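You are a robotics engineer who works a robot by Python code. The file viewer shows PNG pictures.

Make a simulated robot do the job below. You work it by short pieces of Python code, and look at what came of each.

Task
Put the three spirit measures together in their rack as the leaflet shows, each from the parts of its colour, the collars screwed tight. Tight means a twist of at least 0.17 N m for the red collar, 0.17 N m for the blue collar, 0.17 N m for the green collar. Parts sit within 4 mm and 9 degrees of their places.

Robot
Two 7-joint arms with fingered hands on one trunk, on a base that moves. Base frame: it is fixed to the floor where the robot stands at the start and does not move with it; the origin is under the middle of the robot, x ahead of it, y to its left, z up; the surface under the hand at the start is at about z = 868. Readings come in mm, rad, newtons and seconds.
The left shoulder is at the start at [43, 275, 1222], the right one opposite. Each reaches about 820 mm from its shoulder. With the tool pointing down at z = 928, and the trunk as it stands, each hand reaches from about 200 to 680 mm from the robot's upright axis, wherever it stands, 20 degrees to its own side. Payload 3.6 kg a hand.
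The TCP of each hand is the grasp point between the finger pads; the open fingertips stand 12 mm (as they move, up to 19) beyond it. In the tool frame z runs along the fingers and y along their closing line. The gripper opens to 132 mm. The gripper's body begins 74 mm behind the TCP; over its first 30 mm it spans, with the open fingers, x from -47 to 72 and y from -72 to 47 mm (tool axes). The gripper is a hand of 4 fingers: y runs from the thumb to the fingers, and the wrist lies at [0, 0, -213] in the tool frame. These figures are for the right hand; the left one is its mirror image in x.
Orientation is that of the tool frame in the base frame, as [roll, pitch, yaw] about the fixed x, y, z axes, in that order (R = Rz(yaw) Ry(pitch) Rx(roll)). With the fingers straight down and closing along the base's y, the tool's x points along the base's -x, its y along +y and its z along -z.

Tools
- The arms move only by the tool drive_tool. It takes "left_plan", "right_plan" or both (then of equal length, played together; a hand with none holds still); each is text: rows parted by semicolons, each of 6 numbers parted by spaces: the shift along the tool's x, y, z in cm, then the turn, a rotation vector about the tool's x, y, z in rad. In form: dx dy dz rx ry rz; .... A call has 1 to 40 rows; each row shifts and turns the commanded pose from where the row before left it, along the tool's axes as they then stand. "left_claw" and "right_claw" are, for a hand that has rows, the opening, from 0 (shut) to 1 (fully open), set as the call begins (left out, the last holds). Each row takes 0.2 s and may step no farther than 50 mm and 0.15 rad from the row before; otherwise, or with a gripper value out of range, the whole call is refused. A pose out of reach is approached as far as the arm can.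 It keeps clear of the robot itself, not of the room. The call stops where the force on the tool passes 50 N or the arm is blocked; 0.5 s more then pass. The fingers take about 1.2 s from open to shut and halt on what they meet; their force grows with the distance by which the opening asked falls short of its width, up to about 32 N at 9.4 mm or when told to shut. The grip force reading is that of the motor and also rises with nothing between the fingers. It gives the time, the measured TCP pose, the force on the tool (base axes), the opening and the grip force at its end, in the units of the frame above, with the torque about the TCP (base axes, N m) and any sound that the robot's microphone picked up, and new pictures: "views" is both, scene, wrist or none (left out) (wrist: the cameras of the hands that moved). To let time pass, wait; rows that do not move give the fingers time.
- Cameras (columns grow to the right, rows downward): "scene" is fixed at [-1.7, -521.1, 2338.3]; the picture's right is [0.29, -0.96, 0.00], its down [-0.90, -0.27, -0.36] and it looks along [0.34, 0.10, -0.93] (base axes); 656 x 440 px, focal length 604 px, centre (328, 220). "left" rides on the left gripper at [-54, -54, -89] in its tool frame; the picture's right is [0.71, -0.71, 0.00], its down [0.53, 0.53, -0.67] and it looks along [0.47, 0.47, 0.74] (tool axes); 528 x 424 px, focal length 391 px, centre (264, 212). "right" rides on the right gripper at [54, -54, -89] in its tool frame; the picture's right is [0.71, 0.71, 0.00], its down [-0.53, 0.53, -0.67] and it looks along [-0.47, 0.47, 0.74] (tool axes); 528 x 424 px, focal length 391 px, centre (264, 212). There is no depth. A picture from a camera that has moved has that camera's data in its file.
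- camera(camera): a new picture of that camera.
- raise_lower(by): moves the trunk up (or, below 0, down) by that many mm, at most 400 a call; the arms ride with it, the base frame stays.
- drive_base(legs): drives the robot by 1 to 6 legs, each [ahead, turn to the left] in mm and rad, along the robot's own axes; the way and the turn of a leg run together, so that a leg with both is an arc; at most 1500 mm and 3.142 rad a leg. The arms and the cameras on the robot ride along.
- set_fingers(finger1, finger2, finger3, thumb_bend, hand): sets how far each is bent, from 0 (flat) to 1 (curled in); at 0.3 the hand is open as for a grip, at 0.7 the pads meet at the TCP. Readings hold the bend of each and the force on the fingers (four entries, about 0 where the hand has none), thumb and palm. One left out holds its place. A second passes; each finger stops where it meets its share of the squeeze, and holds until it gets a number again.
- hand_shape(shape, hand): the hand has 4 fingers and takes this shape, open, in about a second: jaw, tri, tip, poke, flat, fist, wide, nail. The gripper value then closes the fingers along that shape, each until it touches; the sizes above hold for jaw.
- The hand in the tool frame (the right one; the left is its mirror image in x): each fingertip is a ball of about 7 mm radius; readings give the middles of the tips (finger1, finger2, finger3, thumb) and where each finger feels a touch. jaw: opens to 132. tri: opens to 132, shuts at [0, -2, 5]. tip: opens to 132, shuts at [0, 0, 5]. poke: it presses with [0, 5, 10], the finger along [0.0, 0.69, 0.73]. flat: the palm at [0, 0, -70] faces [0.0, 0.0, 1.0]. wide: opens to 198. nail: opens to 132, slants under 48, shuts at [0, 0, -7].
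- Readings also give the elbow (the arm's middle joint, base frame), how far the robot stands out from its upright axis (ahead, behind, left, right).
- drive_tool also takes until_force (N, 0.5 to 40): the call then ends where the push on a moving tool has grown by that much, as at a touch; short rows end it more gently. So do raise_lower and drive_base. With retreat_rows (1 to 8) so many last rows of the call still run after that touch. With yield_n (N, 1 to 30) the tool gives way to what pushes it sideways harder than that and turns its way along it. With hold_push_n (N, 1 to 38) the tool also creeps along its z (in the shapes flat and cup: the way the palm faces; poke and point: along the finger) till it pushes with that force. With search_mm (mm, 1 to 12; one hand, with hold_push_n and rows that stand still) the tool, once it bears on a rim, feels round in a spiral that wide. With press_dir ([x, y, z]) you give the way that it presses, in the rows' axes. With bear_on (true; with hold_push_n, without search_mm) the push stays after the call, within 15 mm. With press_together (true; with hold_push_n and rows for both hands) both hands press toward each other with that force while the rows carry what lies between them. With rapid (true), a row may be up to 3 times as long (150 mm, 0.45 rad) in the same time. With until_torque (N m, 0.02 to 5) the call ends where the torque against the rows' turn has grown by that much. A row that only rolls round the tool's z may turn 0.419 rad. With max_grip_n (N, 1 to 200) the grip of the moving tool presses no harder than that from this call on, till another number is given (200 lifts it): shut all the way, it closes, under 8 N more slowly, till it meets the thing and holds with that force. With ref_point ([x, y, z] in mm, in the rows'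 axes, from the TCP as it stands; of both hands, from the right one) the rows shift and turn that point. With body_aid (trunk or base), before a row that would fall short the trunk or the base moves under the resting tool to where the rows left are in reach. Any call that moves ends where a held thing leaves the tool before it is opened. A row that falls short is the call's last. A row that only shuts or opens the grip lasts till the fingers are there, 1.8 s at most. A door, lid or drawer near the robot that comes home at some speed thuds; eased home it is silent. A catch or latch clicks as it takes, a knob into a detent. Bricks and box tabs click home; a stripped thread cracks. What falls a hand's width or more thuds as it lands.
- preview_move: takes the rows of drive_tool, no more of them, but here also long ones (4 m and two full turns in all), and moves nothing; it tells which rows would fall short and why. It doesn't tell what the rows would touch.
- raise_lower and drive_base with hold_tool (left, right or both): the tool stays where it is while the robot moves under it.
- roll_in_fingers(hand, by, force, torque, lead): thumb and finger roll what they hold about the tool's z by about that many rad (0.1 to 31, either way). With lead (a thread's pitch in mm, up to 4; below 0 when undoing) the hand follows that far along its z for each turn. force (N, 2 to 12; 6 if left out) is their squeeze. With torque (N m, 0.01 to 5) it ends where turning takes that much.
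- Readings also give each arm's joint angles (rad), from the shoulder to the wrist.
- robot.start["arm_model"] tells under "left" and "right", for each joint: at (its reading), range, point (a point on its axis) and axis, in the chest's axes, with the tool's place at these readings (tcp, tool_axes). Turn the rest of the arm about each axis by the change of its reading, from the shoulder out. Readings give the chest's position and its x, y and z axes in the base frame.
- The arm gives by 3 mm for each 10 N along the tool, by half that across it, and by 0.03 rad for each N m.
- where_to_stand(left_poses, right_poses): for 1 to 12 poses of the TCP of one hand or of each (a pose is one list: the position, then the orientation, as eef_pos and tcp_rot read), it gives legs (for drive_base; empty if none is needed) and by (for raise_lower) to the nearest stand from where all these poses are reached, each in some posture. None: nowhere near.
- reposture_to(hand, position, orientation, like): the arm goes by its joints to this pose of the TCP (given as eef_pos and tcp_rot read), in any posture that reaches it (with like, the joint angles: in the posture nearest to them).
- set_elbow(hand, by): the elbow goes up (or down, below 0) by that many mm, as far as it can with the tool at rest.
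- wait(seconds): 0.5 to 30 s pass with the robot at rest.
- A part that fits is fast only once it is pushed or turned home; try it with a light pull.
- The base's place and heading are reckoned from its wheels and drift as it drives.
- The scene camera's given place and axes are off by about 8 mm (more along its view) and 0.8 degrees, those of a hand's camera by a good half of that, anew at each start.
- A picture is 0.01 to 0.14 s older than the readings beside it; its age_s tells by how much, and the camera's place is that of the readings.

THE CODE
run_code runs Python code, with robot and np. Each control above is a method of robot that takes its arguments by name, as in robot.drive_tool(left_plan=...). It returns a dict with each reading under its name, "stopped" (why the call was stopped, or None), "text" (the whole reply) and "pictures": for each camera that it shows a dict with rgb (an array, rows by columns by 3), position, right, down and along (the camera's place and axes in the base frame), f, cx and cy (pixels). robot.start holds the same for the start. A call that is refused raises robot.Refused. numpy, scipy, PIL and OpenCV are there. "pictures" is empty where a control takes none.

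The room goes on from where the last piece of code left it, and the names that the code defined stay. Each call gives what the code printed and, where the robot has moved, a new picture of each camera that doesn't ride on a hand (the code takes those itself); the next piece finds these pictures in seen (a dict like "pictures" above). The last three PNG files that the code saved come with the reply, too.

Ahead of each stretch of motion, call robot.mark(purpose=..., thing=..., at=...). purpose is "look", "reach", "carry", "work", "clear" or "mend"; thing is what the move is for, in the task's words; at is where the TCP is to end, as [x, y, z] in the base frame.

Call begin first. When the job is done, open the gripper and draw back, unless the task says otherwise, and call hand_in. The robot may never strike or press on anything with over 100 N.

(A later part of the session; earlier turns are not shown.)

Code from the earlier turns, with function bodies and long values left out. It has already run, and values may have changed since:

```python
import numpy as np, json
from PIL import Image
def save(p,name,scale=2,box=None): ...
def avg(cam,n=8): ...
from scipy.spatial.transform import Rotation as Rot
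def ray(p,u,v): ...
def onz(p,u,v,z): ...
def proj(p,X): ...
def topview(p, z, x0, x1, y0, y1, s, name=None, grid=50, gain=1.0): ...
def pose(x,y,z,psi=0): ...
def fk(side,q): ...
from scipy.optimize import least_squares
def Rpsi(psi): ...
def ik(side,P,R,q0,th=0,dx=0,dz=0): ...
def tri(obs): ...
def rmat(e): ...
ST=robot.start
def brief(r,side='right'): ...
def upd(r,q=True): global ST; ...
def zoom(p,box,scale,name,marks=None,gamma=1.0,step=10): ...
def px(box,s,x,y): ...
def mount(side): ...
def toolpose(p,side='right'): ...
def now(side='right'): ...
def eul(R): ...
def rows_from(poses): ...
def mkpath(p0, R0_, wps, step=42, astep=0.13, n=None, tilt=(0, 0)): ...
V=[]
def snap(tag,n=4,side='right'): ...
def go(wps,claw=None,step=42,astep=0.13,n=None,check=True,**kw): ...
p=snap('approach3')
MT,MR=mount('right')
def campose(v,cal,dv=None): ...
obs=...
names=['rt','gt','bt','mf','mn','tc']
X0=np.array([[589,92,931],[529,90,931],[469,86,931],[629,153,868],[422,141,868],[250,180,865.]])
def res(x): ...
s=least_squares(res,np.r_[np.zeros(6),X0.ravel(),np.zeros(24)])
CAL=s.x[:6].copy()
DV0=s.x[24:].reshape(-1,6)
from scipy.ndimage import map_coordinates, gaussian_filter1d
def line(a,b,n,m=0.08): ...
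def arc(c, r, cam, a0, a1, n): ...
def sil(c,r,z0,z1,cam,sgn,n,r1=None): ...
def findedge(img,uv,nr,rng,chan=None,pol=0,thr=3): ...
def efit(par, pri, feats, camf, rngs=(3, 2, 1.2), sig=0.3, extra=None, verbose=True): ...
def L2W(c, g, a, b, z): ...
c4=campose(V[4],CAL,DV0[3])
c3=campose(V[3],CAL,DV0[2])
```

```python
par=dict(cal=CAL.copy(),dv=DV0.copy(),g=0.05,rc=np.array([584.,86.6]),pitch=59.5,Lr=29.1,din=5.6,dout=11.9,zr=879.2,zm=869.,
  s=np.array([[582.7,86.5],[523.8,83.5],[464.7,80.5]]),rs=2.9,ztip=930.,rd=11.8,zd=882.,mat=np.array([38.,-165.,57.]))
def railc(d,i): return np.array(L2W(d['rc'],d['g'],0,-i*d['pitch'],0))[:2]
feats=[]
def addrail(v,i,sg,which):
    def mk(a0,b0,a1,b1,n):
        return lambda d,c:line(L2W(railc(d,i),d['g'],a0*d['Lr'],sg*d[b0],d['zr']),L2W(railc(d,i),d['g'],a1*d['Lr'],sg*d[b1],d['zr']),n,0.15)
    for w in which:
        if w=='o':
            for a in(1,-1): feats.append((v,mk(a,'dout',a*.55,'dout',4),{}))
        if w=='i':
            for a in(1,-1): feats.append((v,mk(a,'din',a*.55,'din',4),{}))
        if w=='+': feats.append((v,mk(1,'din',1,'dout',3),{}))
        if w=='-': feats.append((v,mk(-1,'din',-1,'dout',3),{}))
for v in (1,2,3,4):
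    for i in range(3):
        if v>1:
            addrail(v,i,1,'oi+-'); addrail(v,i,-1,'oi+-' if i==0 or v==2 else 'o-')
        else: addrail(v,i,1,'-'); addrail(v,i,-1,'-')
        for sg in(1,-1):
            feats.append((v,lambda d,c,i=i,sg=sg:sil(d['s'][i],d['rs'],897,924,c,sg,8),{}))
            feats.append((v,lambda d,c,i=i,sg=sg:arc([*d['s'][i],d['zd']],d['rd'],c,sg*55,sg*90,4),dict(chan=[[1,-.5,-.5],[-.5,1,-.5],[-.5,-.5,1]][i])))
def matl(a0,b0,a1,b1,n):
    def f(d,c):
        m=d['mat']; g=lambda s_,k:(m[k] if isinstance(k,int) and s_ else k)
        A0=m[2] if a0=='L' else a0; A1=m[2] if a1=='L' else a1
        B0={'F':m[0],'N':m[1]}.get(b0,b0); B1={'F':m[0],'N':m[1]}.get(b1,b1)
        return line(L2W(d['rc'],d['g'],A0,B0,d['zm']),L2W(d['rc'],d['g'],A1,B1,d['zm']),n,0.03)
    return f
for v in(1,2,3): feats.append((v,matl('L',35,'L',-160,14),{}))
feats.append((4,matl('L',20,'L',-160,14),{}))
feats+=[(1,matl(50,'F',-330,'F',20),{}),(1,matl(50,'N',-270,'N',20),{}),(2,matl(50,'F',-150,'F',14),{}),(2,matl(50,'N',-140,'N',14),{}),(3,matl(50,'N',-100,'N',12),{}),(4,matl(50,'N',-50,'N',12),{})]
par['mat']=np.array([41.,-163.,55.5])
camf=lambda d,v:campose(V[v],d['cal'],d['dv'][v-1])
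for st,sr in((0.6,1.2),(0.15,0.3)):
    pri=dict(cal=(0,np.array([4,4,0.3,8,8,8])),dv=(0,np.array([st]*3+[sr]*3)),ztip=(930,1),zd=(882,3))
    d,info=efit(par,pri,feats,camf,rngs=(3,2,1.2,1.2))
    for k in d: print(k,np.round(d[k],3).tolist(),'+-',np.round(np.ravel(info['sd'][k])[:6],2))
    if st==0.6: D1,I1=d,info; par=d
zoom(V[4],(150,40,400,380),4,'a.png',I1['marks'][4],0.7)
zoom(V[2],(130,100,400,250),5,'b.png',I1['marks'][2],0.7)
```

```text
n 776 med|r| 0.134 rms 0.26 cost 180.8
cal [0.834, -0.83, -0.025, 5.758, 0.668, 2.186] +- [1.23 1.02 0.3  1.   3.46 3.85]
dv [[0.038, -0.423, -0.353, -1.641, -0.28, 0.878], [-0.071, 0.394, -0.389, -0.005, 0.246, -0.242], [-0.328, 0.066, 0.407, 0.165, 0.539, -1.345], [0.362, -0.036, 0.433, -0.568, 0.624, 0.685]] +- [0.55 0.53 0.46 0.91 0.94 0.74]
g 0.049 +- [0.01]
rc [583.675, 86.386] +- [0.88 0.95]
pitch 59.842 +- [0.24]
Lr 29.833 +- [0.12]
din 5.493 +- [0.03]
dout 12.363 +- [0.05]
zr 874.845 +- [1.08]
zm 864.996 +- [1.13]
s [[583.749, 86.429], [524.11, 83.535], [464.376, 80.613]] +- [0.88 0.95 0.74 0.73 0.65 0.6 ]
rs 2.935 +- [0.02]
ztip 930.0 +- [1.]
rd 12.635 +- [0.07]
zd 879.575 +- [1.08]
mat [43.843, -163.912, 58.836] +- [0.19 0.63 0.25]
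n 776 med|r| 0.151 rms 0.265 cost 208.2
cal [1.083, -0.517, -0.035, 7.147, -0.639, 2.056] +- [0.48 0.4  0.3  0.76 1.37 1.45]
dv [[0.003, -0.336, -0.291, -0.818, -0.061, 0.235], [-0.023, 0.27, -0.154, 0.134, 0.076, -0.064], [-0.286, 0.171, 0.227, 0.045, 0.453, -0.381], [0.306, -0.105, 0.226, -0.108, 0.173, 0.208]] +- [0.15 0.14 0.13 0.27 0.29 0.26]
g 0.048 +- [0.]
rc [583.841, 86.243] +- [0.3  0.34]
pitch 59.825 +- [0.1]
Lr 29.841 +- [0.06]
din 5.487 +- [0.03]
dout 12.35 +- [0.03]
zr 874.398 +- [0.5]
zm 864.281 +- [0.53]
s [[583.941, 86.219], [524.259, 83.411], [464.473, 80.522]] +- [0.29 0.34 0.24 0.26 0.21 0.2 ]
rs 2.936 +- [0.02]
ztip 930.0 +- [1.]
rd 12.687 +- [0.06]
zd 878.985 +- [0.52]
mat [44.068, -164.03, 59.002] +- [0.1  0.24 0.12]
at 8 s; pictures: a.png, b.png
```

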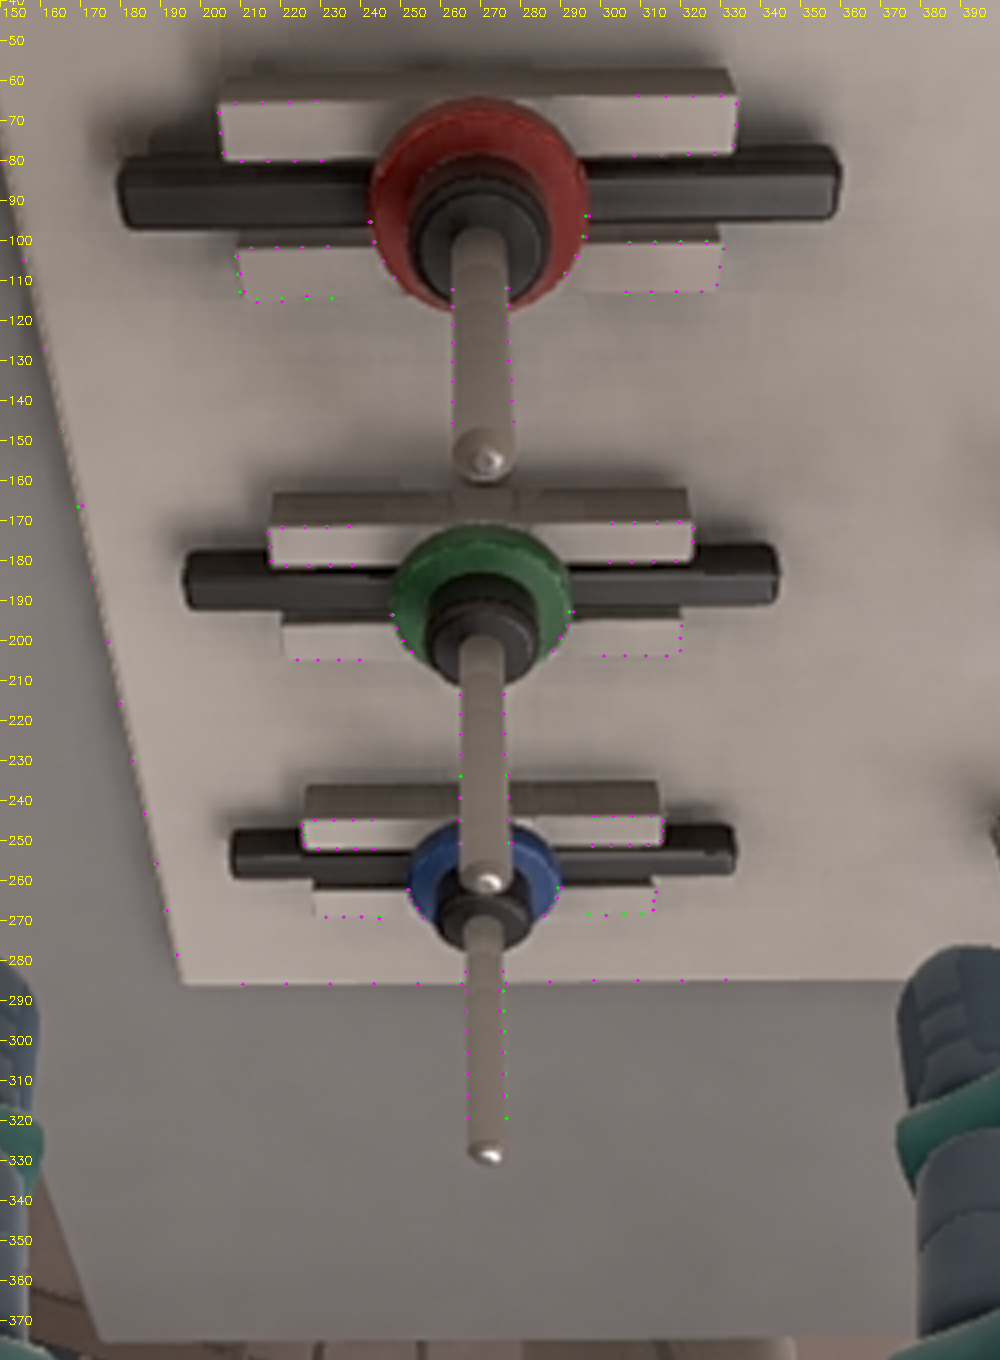

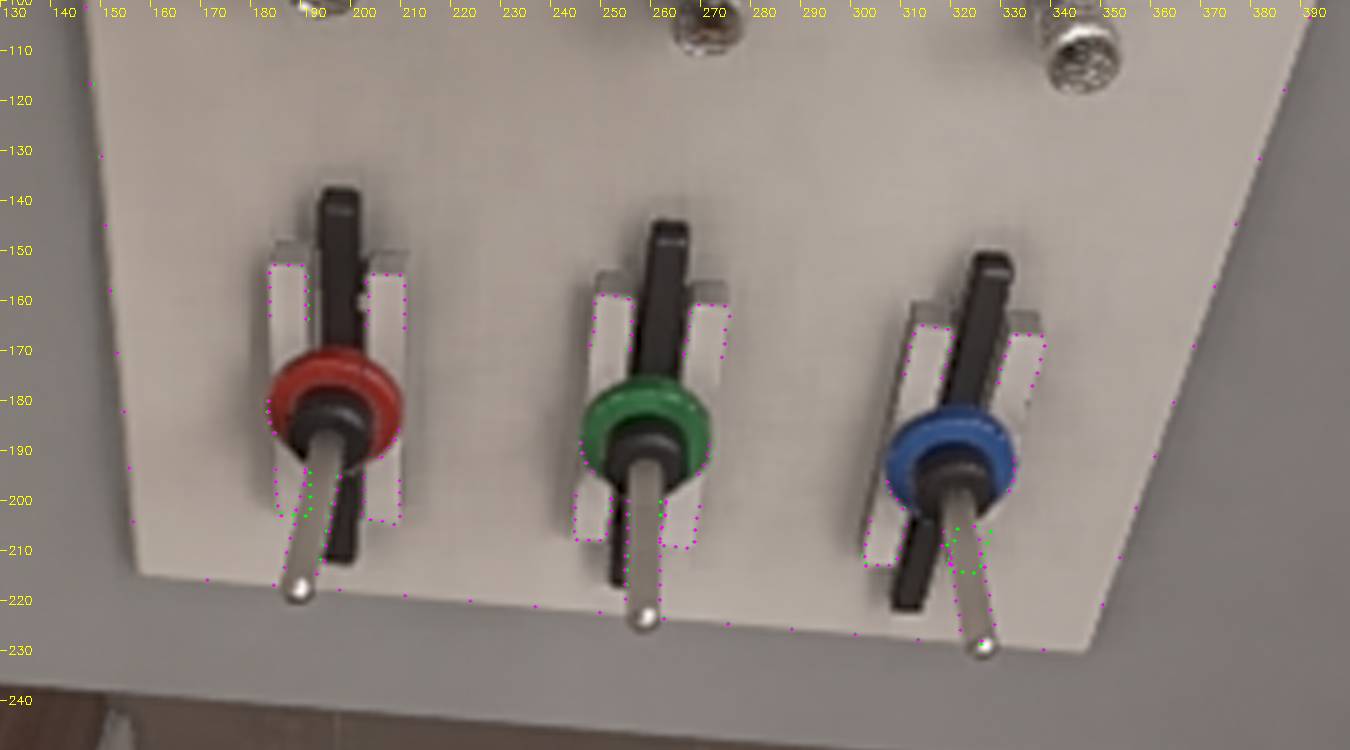

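```python
CAL=D1['cal'].copy(); G=D1['g']
cs={v:camf(D1,v) for v in(1,2,3,4)}
def zat(c,uv,xy):
    d=ray(c,*uv); o=c['position']; t=(np.array(xy)-o[:2])@d[:2]/(d[:2]@d[:2]); return o[2]+t*d[2]
sx=D1['s'][0]; dirv=(sx-cs[4]['position'][:2]); dirv/=np.linalg.norm(dirv)
print('tip top',zat(cs[4],px((170,50),7,710,735),sx),'cone base near',zat(cs[4],px((170,50),7,705,678),sx-dirv*2.95),'hub top',zat(cs[4],px((170,50),7,698,328),sx-dirv*2.95))
for uv in[(65,250),(1332,235),(90,330),(1305,315),(85,255),(1312,236)]:
    print([ (onz(cs[4],*px((170,50),7,*uv),z)[:2]-sx).round(1) for z in(871,873,875)])
# commanded pose
Tg=[(545,-70,1085,0.95),(575,35,1020,1.65),(588,88,965,2.39)]
cp,cR=V[1]['tp'].copy(),Rpsi(0.3326)
for k,t in enumerate(Tg):
    m=V[1+k]; dp=m['tR'].T@(np.array(t[:3])-m['tp']); dR=m['tR'].T@Rpsi(t[3])
    cp=cp+cR@dp; cR=cR@dR; n_=V[2+k]
    print('cmd',cp.round(2),eul(cR).round(4),'meas-cmd',(n_['tp']-cp).round(2),(eul(n_['tR'])-eul(cR)).round(4),'read-cmd',(np.array(n_['st']['right_eef_pos'])-cp).round(2))
```

```text
tip top 930.3059625551839 cone base near 929.3399611657072 hub top 887.9759653174091
[array([-0.8, 43.8]), array([ 0.1, 43.4]), array([ 1. , 42.9])]
[array([  3.1, -43.9]), array([  4. , -43.3]), array([  4.9, -42.8])]
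[array([-6.7, 42.7]), array([-5.7, 42.3]), array([-4.7, 41.8])]
[array([ -2.7, -43.1]), array([ -1.8, -42.6]), array([ -0.9, -42.1])]
[array([-1.1, 42.4]), array([-0.2, 42. ]), array([ 0.7, 41.6])]
[array([  3. , -42.5]), array([  3.9, -42. ]), array([  4.7, -41.5])]
cmd [ 545.04  -70.03 1084.95] [-0.0008  0.0001  0.9499] meas-cmd [-1.03 -0.68  3.53] [-0.004  -0.001  -0.0029] read-cmd [ 0.46 -0.77  3.45]
cmd [ 575.45   35.88 1016.51] [ 0.0037 -0.0018  1.6529] meas-cmd [-0.84 -0.69  2.23] [0.0018 0.0029 0.001 ] read-cmd [-0.25 -1.38  2.79]
cmd [588.97  88.84 962.95] [-0.0033 -0.0009  2.389 ] meas-cmd [-2.07  0.35  1.44] [ 0.0045 -0.0052  0.    ] read-cmd [-0.07 -2.14  2.35]
at 8 s; pictures: none, as the robot has not moved
```

```python
r=robot.preview_move(right_plan='0 0 0 0 0 0'); print(r)
r=robot.preview_move(right_plan='0 0 -100 0 0 0'); print(r['text'])
print(ST['right_fingertips'])
```

```text
{'stopped': None, 'text': 'every row is in reach\nright fingertips at the last pose, as now bent (base frame): [[641.0, 38.0, 959.0], [540.0, 35.0, 959.0], [536.0, 137.0, 960.0], [639.0, 141.0, 960.0]]', 'every row is in reach': '', 'right fingertips at the last pose, as now bent (base frame)': [[641.0, 38.0, 959.0], [540.0, 35.0, 959.0], [536.0, 137.0, 960.0], [639.0, 141.0, 960.0]], 'pictures': {}}
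right hand would fall short: row 1 (row 1: the arm is stretched; short by 760.0 mm and 0.0 rad; no clear posture reaches the last pose from here; with body_aid the robot looks for a place from which the rows are in reach)
right fingertips at the last pose, as now bent (base frame): [[641.0, 35.0, 1959.0], [539.0, 32.0, 1959.0], [536.0, 134.0, 1960.0], [638.0, 138.0, 1960.0]]
[[72.0, 0.1, 4.5], [0.5, 71.3, 5.1], [-72.3, 0.3, 4.8], [0.1, -72.8, 5.3]]
at 8 s; pictures: scene
```

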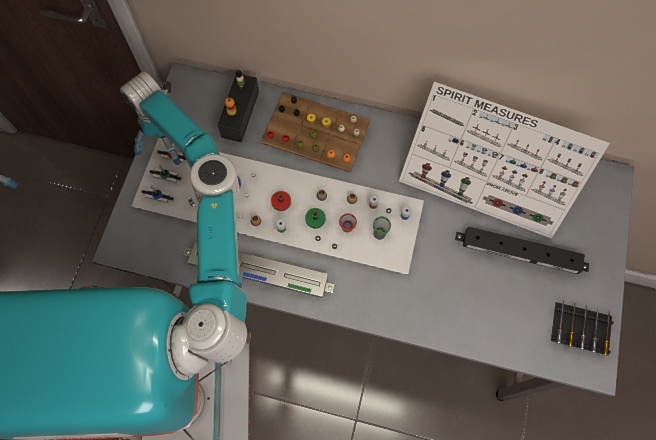

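```python
import time
def cmdpose(side='right',K=8):
    rs_=np.random.RandomState(1); data=[]
    key=side+' fingertips at the last pose, as now bent (base frame)'
    for k in range(K):
        d=rs_.uniform(-1,1,3)*np.array([3,3,3]); a=[0,np.pi,np.pi/2,-np.pi/2][k%4]
        if k>=K-2: d=np.array([[40.,0,0],[0,0,-60.]][k-K+2])+d
        r=robot.preview_move(**{side+'_plan':'%.4f %.4f %.4f 0 0 %.5f'%(*d,a)}); data.append((d*10,Rot.from_rotvec([0,0,a]).as_matrix(),np.array(r[key])))
    p0,R0_=now(side); F0=np.array(ST[side+'_fingertips'])
    def f(x):
        R=Rot.from_rotvec(x[3:6]).as_matrix()@R0_; F=x[6:].reshape(4,3)
        return np.r_[np.concatenate([((F@Rr.T+d)@R.T+x[:3]-o).ravel() for d,Rr,o in data]),((F-F0)*0.3).ravel()]
    s=least_squares(f,np.r_[p0,0,0,0,F0.ravel()])
    return s.x[:3],Rot.from_rotvec(s.x[3:6]).as_matrix()@R0_,s.x[6:].reshape(4,3),np.abs(s.fun[:-12]).max()
t0=time.time(); c=cmdpose(); print(time.time()-t0,c[0].round(2),eul(c[1]).round(4),c[2].round(2),c[3])
CMD=[c[0],c[1]]
def go(wps,claw=None,step=42,astep=0.13,n=None,check=True,sync=False,hold=0,tilt=(0,0),**kw):
    global CMD
    if CMD is None or sync: CMD=list(cmdpose()[:2])
    P=mkpath(CMD[0],CMD[1],wps,step,astep,n,tilt); P=P+[P[-1]]*hold; rows=rows_from(P)
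    if check:
        t=robot.preview_move(right_plan=rows)['text']
        if not t.startswith('every row'): print(t); raise RuntimeError('not in reach')
    a=dict(right_plan=rows,**kw)
    if claw is not None: a['right_claw']=claw
    r=upd(robot.drive_tool(**a))
    CMD=list(P[-1]) if (r['stopped'] is None and not any(k in kw for k in('until_force','hold_push_n','until_torque','yield_n'))) else None
    return r
def err():
    p,R=now(); return p-CMD[0], Rot.from_matrix(R@CMD[1].T).as_rotvec()
PSI=3*np.pi/4+G
robot.mark(purpose='reach',thing='red stem',at=[584,86,906])
go([(584.3,86.0,945,PSI),(584.3,86.0,907,PSI)],claw=0.35,step=20)
print(err(),ST['right_fingertips']); p=snap('red stem pre'); save(p,'a.png',2.5)
```

```text
2.877178430557251 [588.78  87.53 964.51] [-0.0025 -0.0014  2.3902] [[ 71.95   0.11   4.92]
 [ -0.08  72.03   5.05]
 [-72.02  -0.     4.92]
 [ -0.11 -73.     4.81]] 0.4784230080380212
t 9.7 stop None | pos [583.0, 86.7, 907.2] tilt [ 0.0016 -0.002 ] psi 2.4076 | F [-0.2, -0.5, -0.2] T [-0.06, -0.01, -0.01] w 66.5 gf 0.1
(array([-2.00994009, -0.03466949, -0.4132413 ]), array([-0.00065907,  0.00502259,  0.00290913])) [[34.7, 0.1, 4.8], [-0.3, 34.7, 5.8], [-35.0, 0.0, 5.1], [0.5, -44.9, 4.6]]
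view 5 red stem pre tool [582.3   86.08 906.78] [ 0.0038 -0.0032  2.4081]
at 10 s; pictures: scene, a.png
```

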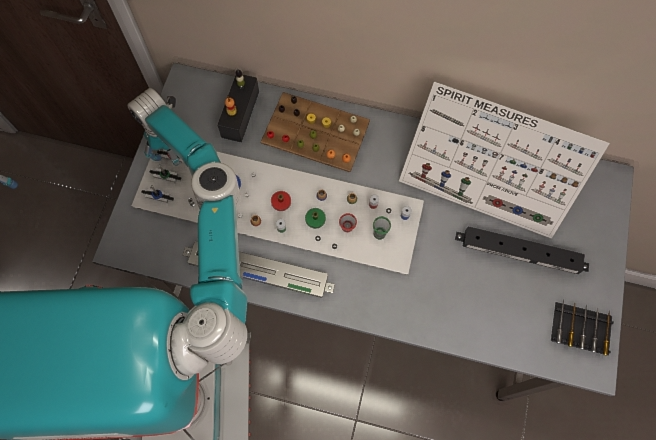

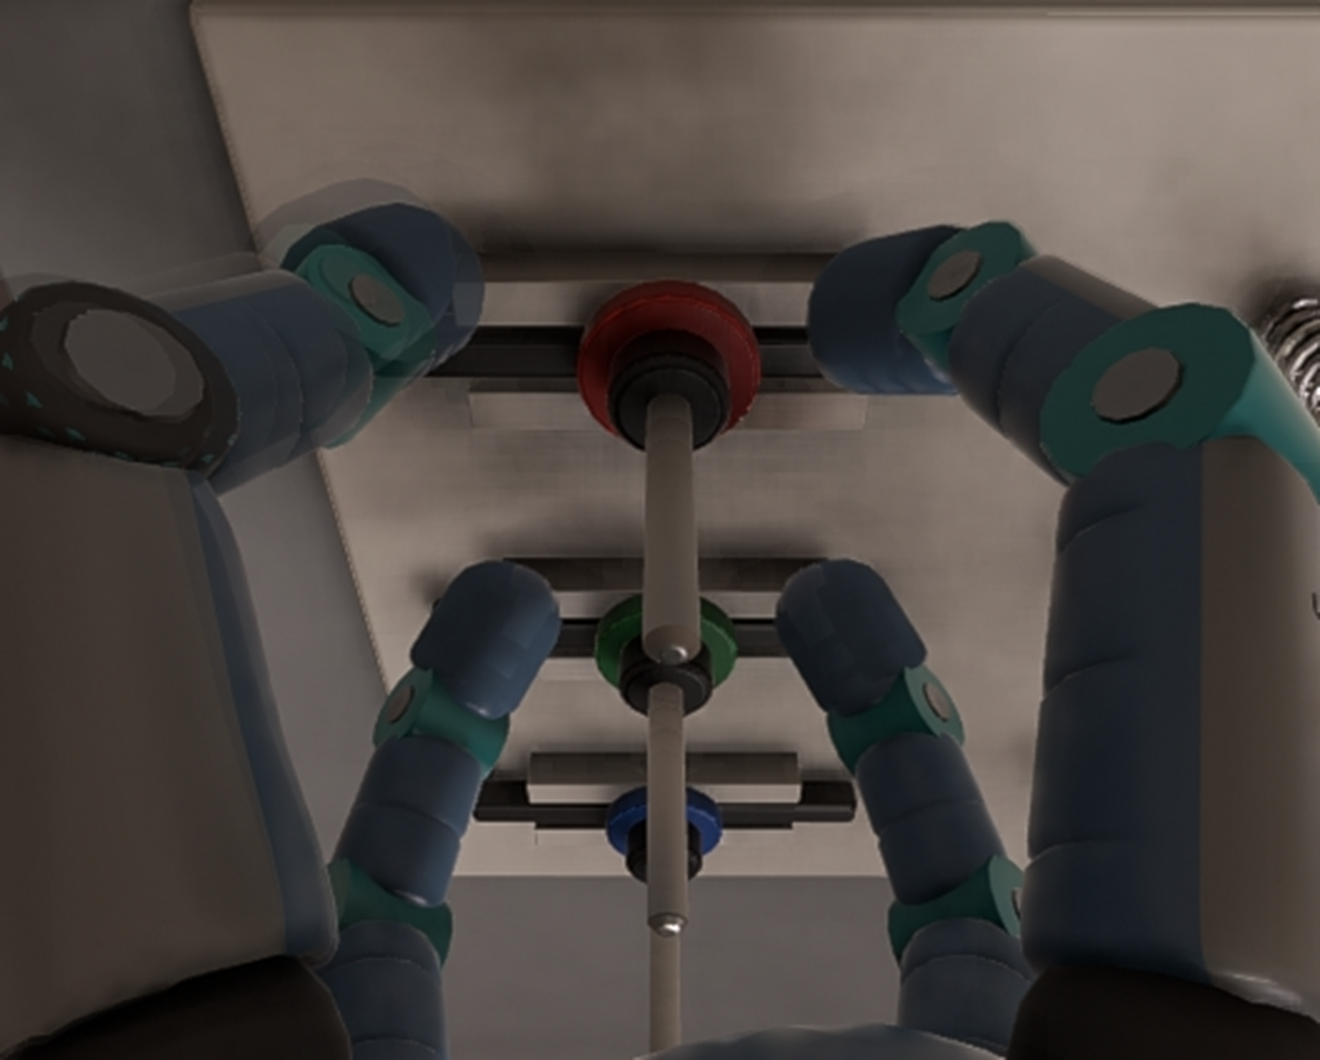

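```python
go([(585.7,86.2,906,PSI-0.002)],claw=0.0,n=1,hold=6,max_grip_n=14)
print(err(),ST['right_fingertips'],ST['right_finger forces'],ST['right_bend']); print(ST['text'][-600:]); p=snap('red stem grip'); save(p,'a.png',2.5)
```

```text
t 11.9 stop None | pos [586.0, 84.9, 906.7] tilt [ 0.0016 -0.002 ] psi 2.4076 | F [0.4, -0.3, 1.7] T [0.0, 0.01, -0.01] w 0.0 gf 5.2
(array([-1.02138316, -0.77428073,  0.80302378]), array([0.00173951, 0.00404861, 0.00559538])) [[8.1, 0.7, 7.6], [0.0, 6.6, 7.0], [-8.2, 0.3, 6.7], [-0.2, -9.9, 6.2]] [2.0, 1.5, 1.8, 0.0, 1.4, 0.0] [0.68, 0.69, 0.68, 0.69]
fingertips: [[8.1, 0.7, 7.6], [0.0, 6.6, 7.0], [-8.2, 0.3, 6.7], [-0.2, -9.9, 6.2]]
right_touch: [[3.4, -1.1, 7.0], [-0.5, 2.2, 6.6], [-2.8, -0.5, 6.9], [0.5, -3.9, 5.4]]
right_joint angles: [1.408, 0.295, -1.274, 0.756, -1.681, 1.442, 0.216]
right_elbow: [420.4, -147.7, 1162.5]
right joints allow a turn about the tool's z of: [2.793, -3.142]
trunk travel left (down, up): [-475.0, 201.0]
robot x, y, heading: [-0.4, -13.2, 0.332]
stands out: [688.0, 260.0, 562.0, 350.0]
chest position: [4.3, -15.4, 1198.7]
chest axes: [[0.9446, 0.3278, -0.0155], [-0.3278, 0.9447, 0.0], [0.0147, 0.0051, 0.9999]]
view 6 red stem grip tool [584.68  85.43 906.8 ] [ 0.0014 -0.0042  2.409 ]
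at 12 s; pictures: scene, a.png
```

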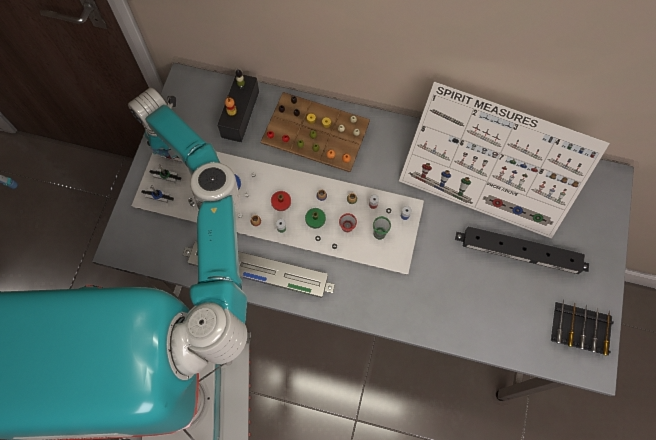

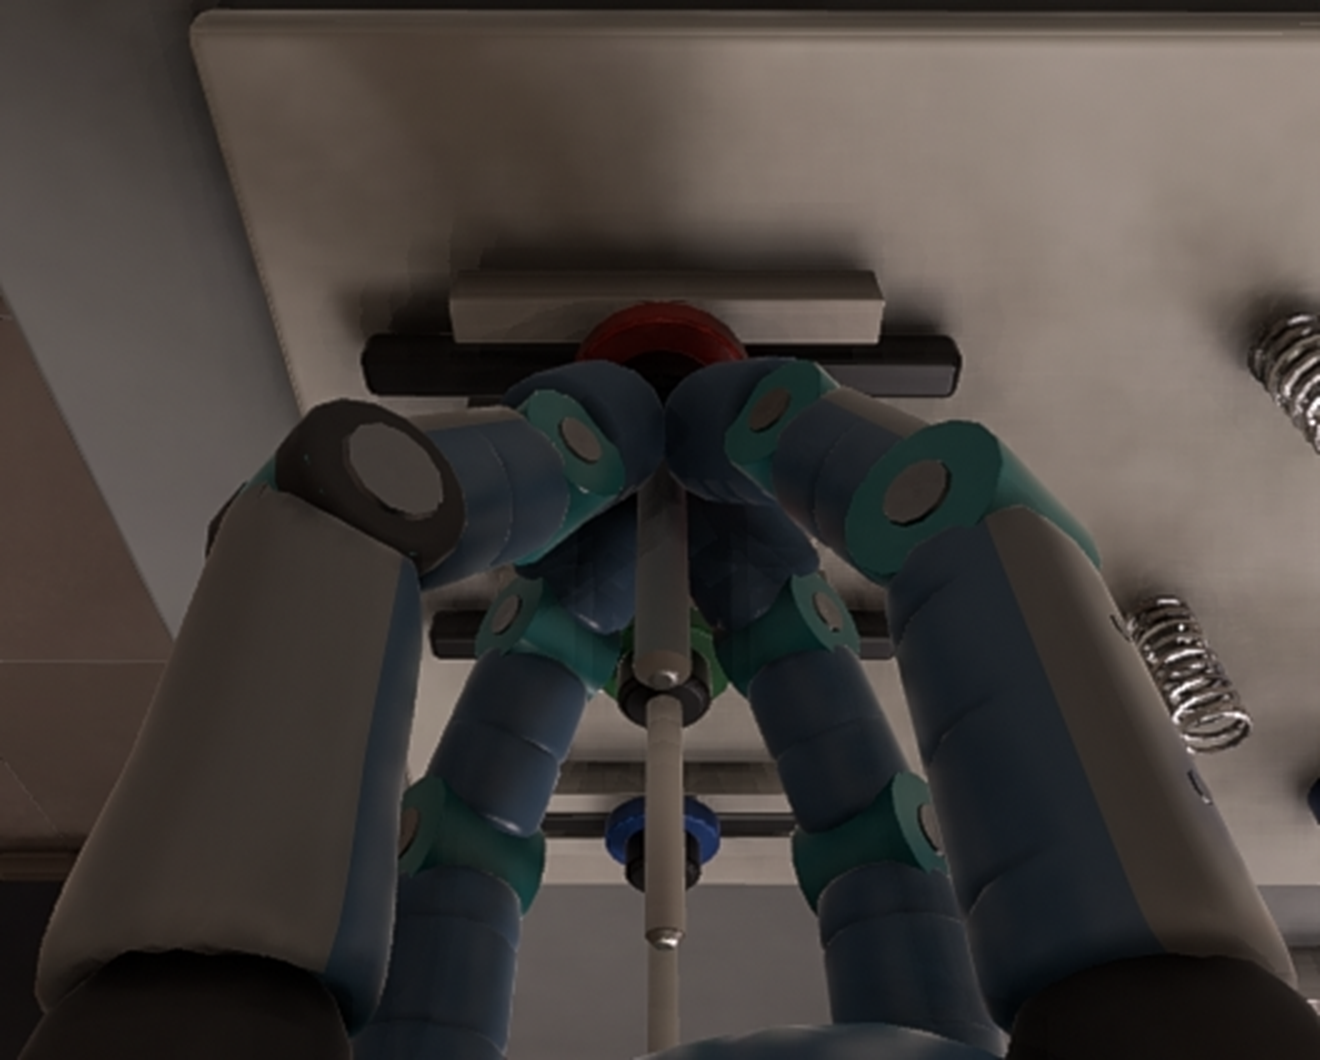

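```python
V[6]=snap('red stem grip',6); V.pop()
feats2=list(feats)
def addf(v,fn,o={}): feats2.append((v,fn,o))
def rl(i,sg,a0,b0,a1,b1,n): return lambda d,c:line(L2W(railc(d,i),d['g'],a0*d['Lr'],sg*d[b0],d['zr']),L2W(railc(d,i),d['g'],a1*d['Lr'],sg*d[b1],d['zr']),n,0.15)
for a in(1,-1):
    addf(6,rl(0,1,a,'dout',a*.3,'dout',8)); addf(6,rl(0,1,a,'din',a*.55,'din',5)); addf(6,rl(0,1,a,'din',a,'dout',4))
    addf(5,rl(1,1,a*.7,'dout',a*.3,'dout',3)); addf(5,rl(2,1,a,'dout',a*.5,'dout',4)); addf(5,rl(2,1,a,'din',a,'dout',3)); addf(5,rl(0,1,a*.8,'dout',a*.45,'dout',4)); addf(5,rl(0,-1,a*.9,'din',a*.5,'din',4))
    for v in(5,6):
        addf(v,lambda d,c,a=a:sil(d['s'][1],d['rs'],897,924,c,a,8)); addf(v,lambda d,c,a=a:arc([*d['s'][2],d['zd']],d['rd'],c,a*70,a*100,3),dict(chan=[-.5,-.5,1]))
    addf(5,lambda d,c,a=a:sil(d['s'][0],d['rs'],897,924,c,a,12)); addf(5,lambda d,c,a=a:arc([*d['s'][0],d['zd']],d['rd'],c,a*55,a*90,5),dict(chan=[1,-.5,-.5]))
    addf(6,lambda d,c,a=a:sil(d['sg'],d['rs'],912,927,c,a,8),dict(thr=1.5))
addf(6,matl('L',35,'L',-5,12)); addf(5,matl('L',38,'L',18,6)); addf(5,matl(30,'N',-30,'N',10)); addf(6,matl(25,'N',-25,'N',10))
par=dict(D1); par['dv']=np.r_[D1['dv'],np.zeros((2,6))]; par['sg']=D1['s'][0].copy()
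pri=dict(cal=(0,np.array([4,4,0.3,8,8,8])),dv=(0,np.array([.4]*3+[1.]*3)),ztip=(930,1),zd=(882,3))
d,info=efit(par,pri,feats2,camf,rngs=(3,2,1.2,1.2))
for k in d: print(k,np.round(d[k],3).tolist(),'+-',np.round(np.ravel(info['sd'][k])[:6],2))
D2=d
v=V[6]; print('spindle in tool',v['tR'].T@(np.r_[d['sg'],900]-v['tp']-d['dv'][5][:3]),'orig',v['tR'].T@(np.r_[d['s'][0],900]-v['tp']-d['dv'][5][:3]))
zoom(V[6],(130,80,400,400),4,'a.png',info['marks'][6],0.6)
```

```text
view 7 red stem grip tool [584.68  85.43 906.8 ] [ 0.0014 -0.0042  2.409 ]
n 924 med|r| 0.138 rms 0.266 cost 235.6
cal [0.972, -1.915, -0.036, 5.143, -0.063, 2.319] +- [0.86 0.6  0.3  0.79 2.64 2.9 ]
dv [[0.061, -0.328, -0.226, -1.481, -0.167, 0.807], [-0.082, 0.396, -0.278, 0.097, 0.527, -0.33], [-0.212, -0.118, 0.335, -0.079, 0.54, -1.262], [0.927, -0.566, 0.146, -0.643, 0.378, 0.575], [-0.291, 0.988, 0.336, 0.458, 1.153, -0.401], [-0.402, -0.373, -0.253, 0.249, -0.905, 0.586]] +- [0.38 0.35 0.31 0.74 0.8  0.59]
g 0.048 +- [0.]
rc [584.728, 86.673] +- [0.51 0.59]
pitch 60.035 +- [0.13]
Lr 29.95 +- [0.07]
din 5.526 +- [0.02]
dout 12.415 +- [0.03]
zr 874.065 +- [0.55]
zm 864.348 +- [0.58]
s [[584.841, 86.677], [525.006, 83.829], [465.074, 80.897]] +- [0.51 0.6  0.45 0.42 0.41 0.33]
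rs 2.97 +- [0.01]
ztip 930.0 +- [1.]
rd 12.759 +- [0.05]
zd 878.63 +- [0.56]
mat [43.972, -164.358, 58.956] +- [0.12 0.33 0.14]
sg [590.438, 86.745] +- [1.33 0.62]
spindle in tool [ 3.47672737 -5.38831652  6.52759672] orig [-0.6392576  -1.59448466  6.55016865]
at 12 s; pictures: a.png
```

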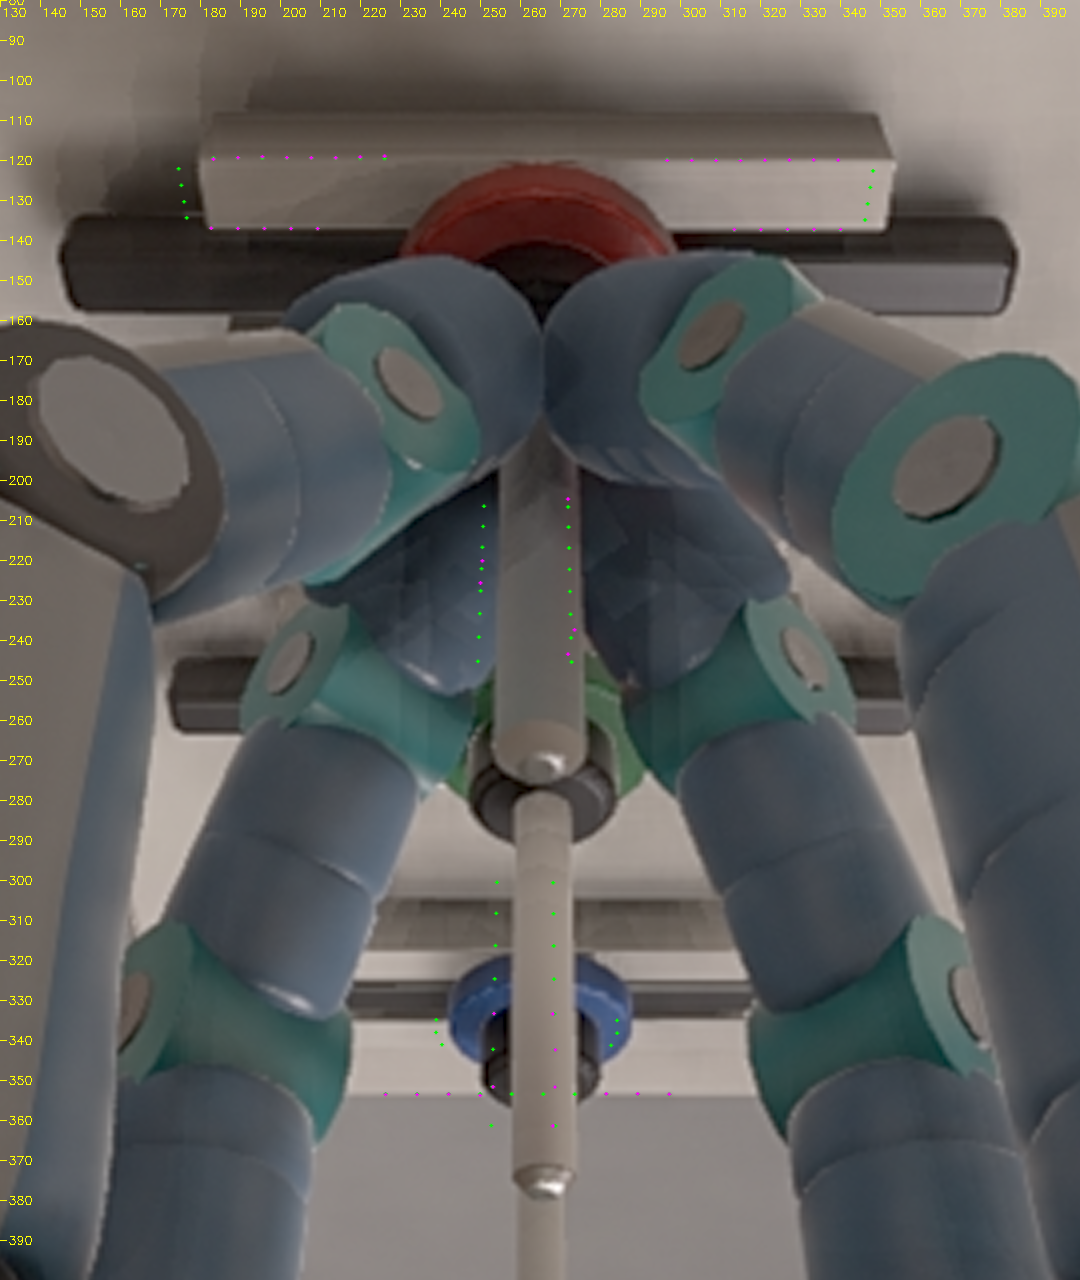

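```python
par=dict(D1); par['dv']=np.r_[D1['dv'],[[0,.5,0,0,0,0]],[[0,1.3,0,0,0,0]]]; par['sg']=D1['s'][0].copy()
pri=dict(cal=(0,np.array([4,4,0.3,8,8,8])),dv=(0,np.array([.5]*3+[1.]*3)),ztip=(930,1),zd=(882,3),sg=(D1['s'][0],2))
d,info=efit(par,pri,feats2,camf,rngs=(4,3,2,1.2,1.2))
for k in d: print(k,np.round(d[k],3).tolist(),'+-',np.round(np.ravel(info['sd'][k])[:6],2))
D2=d
v=V[6]; print('spindle in tool',v['tR'].T@(np.r_[d['sg'],900]-v['tp']-d['dv'][5][:3]),'orig',v['tR'].T@(np.r_[d['s'][0],900]-v['tp']-d['dv'][5][:3]))
print('tip z',zat(camf(d,6),(266,271.5),d['s'][0]),zat(camf(d,5),(675/2.5,654/2.5),d['s'][0]),zat(camf(d,4),px((170,50),7,710,735),d['s'][0]))
def fkpose(st):
    p,R,_,_=fk('right',st['right_joint angles']); cR=np.array(st['chest axes']).T; return cR@p+st['chest position'],cR@R
for k in range(2,7):
    v=V[k]; f=fkpose(v['st']); tp=v['tp']+d['dv'][k-1][:3]
    print(k,'cam-fit',(v['tp']-tp).round(2),'read-fit',(np.array(v['st']['right_eef_pos'])-tp).round(2),'fk-fit',(f[0]-tp).round(2), (1000*Rot.from_matrix(f[1]@v['tR'].T).as_rotvec()).round(1),(1000*Rot.from_matrix(rmat(v['st']['right_tcp_rot'])@v['tR'].T).as_rotvec()).round(1))
zoom(V[6],(130,80,400,400),3,'a.png',info['marks'][6],0.6)
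```

```text
n 969 med|r| 0.138 rms 0.259 cost 241.3
cal [1.177, -2.217, -0.033, 4.507, -0.859, 3.559] +- [0.93 0.67 0.3  0.76 2.82 3.13]
dv [[0.09, -0.288, -0.303, -1.439, -0.116, 0.953], [-0.076, 0.398, -0.287, -0.039, 0.42, -0.31], [-0.217, -0.377, 0.425, -0.067, 0.249, -1.211], [1.003, -1.101, 0.271, -0.488, 0.091, 0.565], [-0.23, 0.465, 0.512, 0.778, 0.733, -0.016], [-0.657, 0.871, -0.53, -0.471, 0.152, -0.027]] +- [0.46 0.42 0.38 0.76 0.8  0.59]
g 0.047 +- [0.]
rc [585.115, 86.291] +- [0.57 0.65]
pitch 60.012 +- [0.15]
Lr 29.919 +- [0.08]
din 5.524 +- [0.03]
dout 12.407 +- [0.04]
zr 874.353 +- [0.61]
zm 864.673 +- [0.64]
s [[585.214, 86.313], [525.415, 83.528], [465.52, 80.682]] +- [0.57 0.65 0.5  0.47 0.46 0.37]
rs 2.998 +- [0.01]
ztip 930.0 +- [1.]
rd 12.771 +- [0.05]
zd 878.847 +- [0.61]
mat [43.917, -164.267, 58.968] +- [0.13 0.38 0.16]
sg [585.181, 86.942] +- [0.82 0.65]
spindle in tool [ 0.45636678 -1.26435819  6.2691729 ] orig [ 0.90234271 -0.81879465  6.26794901]
tip z 930.681381829032 930.0393872654079 929.9052187775876
2 cam-fit [ 0.08 -0.4   0.29] read-fit [ 1.56 -0.48  0.2 ] fk-fit [-0.98 -1.55  1.61] [-1.3  1.5 -1.4] [-1.2 -0.1  0.6]
3 cam-fit [ 0.22  0.38 -0.42] read-fit [ 0.8  -0.31  0.13] fk-fit [-0.99 -0.61  2.32] [-0.2 -1.4 -0.7] [-0.8 -1.   0.6]
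4 cam-fit [-1.    1.1  -0.27] read-fit [ 0.99 -1.39  0.63] fk-fit [-0.57 -0.97  2.17] [ 0.5 -3.2 -0.2] [-0.2 -4.2  0.6]
5 cam-fit [ 0.23 -0.47 -0.51] read-fit [ 0.93  0.16 -0.09] fk-fit [-0.11 -1.61  2.  ] [ 1.2 -2.4 -0.8] [ 0.8 -2.4 -0.6]
6 cam-fit [ 0.66 -0.87  0.53] read-fit [ 1.98 -1.4   0.43] fk-fit [-0.41 -1.19  2.75] [-0.5 -1.2 -0.6] [-1.6 -1.5 -1.4]
at 12 s; pictures: a.png
```

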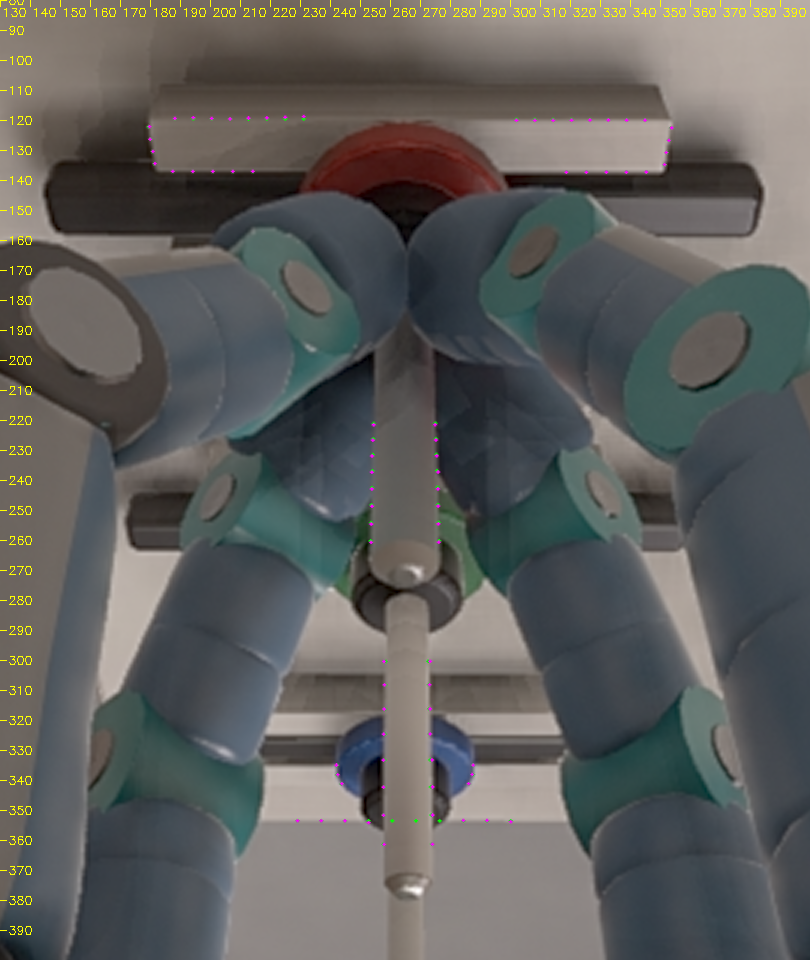

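```python
CAL=D2['cal'].copy(); G=float(D2['g'])
def fuse(p):
    tp,tR=toolpose(p); Rr=rmat(ST['right_tcp_rot'])
    return .5*(tp+np.array(ST['right_eef_pos'])), Rot.from_rotvec(.5*Rot.from_matrix(Rr@tR.T).as_rotvec()).as_matrix()@tR
def snap(tag,n=4,side='right'):
    robot.camera(camera=side)
    p=avg(side,n); p['tag']=tag; p['tp'],p['tR']=fuse(p) if side=='right' else toolpose(p,side); p['st']={k:v for k,v in ST.items() if k not in('pictures','text','arm_model')}; p['side']=side
    p['cmd']=None if CMD is None else [CMD[0].copy(),CMD[1].copy()]
    V.append(p); print('view',len(V)-1,tag,'tool',p['tp'].round(2),eul(p['tR']).round(4),'err',None if CMD is None else (p['tp']-CMD[0]).round(2)); return p
def fing(): print('tips',ST['right_fingertips'],'touch',ST.get('right_touch'),'ff',ST['right_finger forces'])
robot.mark(purpose='carry',thing='red stem',at=[348,-118,905])
x,y=CMD[0][:2]
go([(x,y,925,PSI),(x-2,y-2,965,PSI),(565,65,1000,PSI)],step=22); fing()
p=snap('red lifted'); save(p,'a.png',2)
```

```text
t 13.6 stop None | pos [565.1, 65.8, 1000.2] tilt [-0.0006 -0.002 ] psi 2.4056 | F [-0.1, -0.1, 0.0] T [0.02, 0.02, 0.04] w 3.3 gf 14.1
tips [[6.1, -0.3, 5.3], [0.0, 5.1, 4.1], [-6.1, 0.2, 4.4], [-0.4, -9.5, 5.2]] touch [[2.6, -1.3, 5.4], [0.5, 0.5, 3.8], [-2.7, -1.1, 4.6], [-0.1, -5.5, 5.3]] ff [12.7, 10.7, 12.8, 0.0, 13.3, 0.1]
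view 7 red lifted tool [ 564.89   65.38 1000.49] [ 0.0015 -0.0036  2.4065] err [-0.11  0.38  0.49]
at 14 s; pictures: scene, a.png
```

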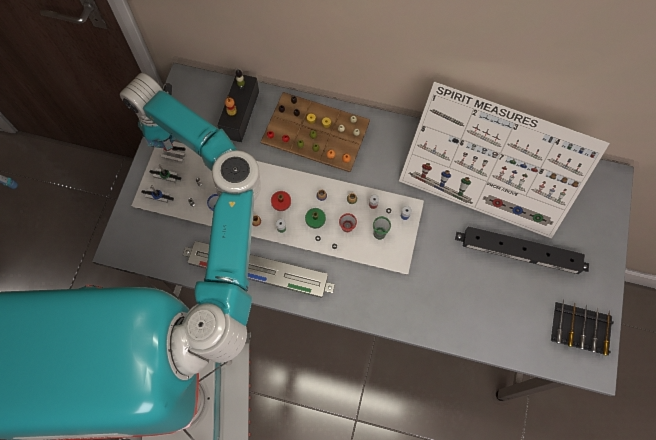

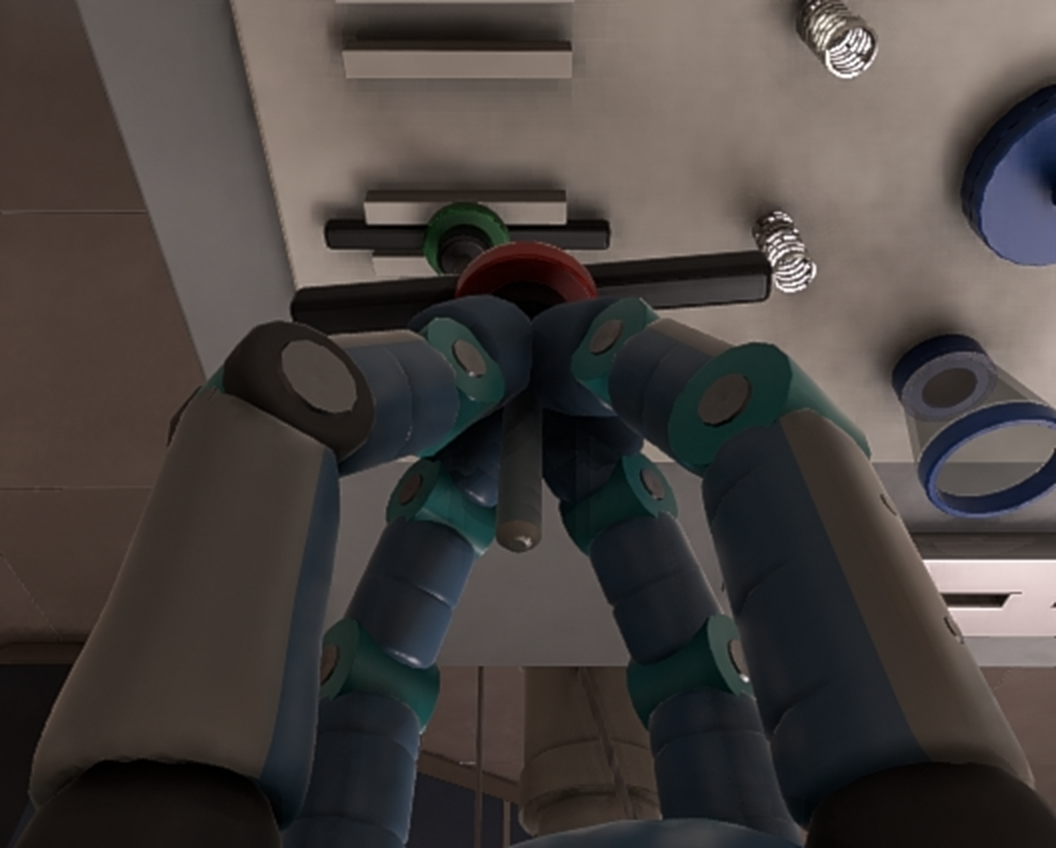

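```python
ZM=float(D2['zm'])
# stem model in its own frame: x across, y along the bar, z up from the bar's bottom
def toloc(T,c):
    t,R=T; return dict(c,position=R.T@(c['position']-t),right=R.T@c['right'],down=R.T@c['down'],along=R.T@c['along'])
def stemfeats(v,inhand=True,chan=(1,-.5,-.5)):
    F=[]
    for a in(1,-1):
        F.append((v,lambda d,c,a=a:line([d['bw'],a*(40),1.2],[d['bw'],a*(31.5 if not inhand else 16),1.2],8,0),{}))
        F.append((v,lambda d,c,a=a:line([-d['bw']+1.2,a*40,d['bh']],[-d['bw']+1.2,a*(33 if not inhand else 28),d['bh']],5,0),{}))
        F.append((v,lambda d,c,a=a:line([2,a*d['bL'],d['bh']-1.2],[-2,a*d['bL'],d['bh']-1.2],5,0),{}))
        F.append((v,lambda d,c,a=a:sil([0,0],3.0,46,61,c,a,10),dict(thr=1.5)))
    F.append((v,lambda d,c:arc([0,0,d['dz']],12.8,c,130,230,12),dict(chan=chan)))
    F.append((v,lambda d,c:arc([0,0,d['cz']],3.0,c,130,230,7),dict(thr=1.0)))
    F.append((v,lambda d,c:arc([0,0,d['tz']],d['tr'],c,-50,50,7),dict(thr=1.5)))
    return F
dims=dict(bw=3.6,bh=9.5,bL=43.5,dz=11.,cz=63.,tz=63.5,tr=2.9)
def T_world(xy,g): return (np.r_[xy,ZM],Rot.from_euler('z',g).as_matrix())
F=stemfeats(6,False)+stemfeats(5,False)[3:4]+stemfeats(5,False)[7:]+stemfeats(4,False)
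par=dict(dims,s6=np.r_[D2['sg'],G],s4=np.r_[D2['s'][0],G])
cf=lambda d,v:toloc(T_world(d['s6' if v==6 else 's4'][:2],d['s6' if v==6 else 's4'][2]),camf(D2,v))
d,info=efit(par,dict(s4=(par['s4'],np.array([.05,.05,.02])),s6=(par['s6'],np.array([1,1,.03]))),F,cf,rngs=(4,3,2,1.2))
for k in d: print(k,np.round(d[k],3).tolist(),'+-',np.round(np.ravel(info['sd'][k])[:6],2))
DIM={k:float(d[k]) for k in dims}; S6=d['s6']
a=zoom(V[6],(130,110,400,290),5,None,info['marks'][6],0.6); b=zoom(V[7],(130,110,400,290),5,None,None,0.6)
Image.fromarray(np.vstack([a,b])).save('a.png')
```

```text
n 188 med|r| 0.214 rms 0.428 cost 90.7
bw 2.959 +- [0.06]
bh 13.864 +- [0.19]
bL 42.133 +- [0.07]
dz 13.435 +- [0.12]
cz 64.087 +- [0.06]
tz 64.094 +- [0.13]
tr 3.125 +- [0.12]
s6 [586.1, 86.993, 0.044] +- [0.07 0.02 0.  ]
s4 [585.218, 86.31, 0.042] +- [0.05 0.02 0.  ]
at 14 s; pictures: a.png
```

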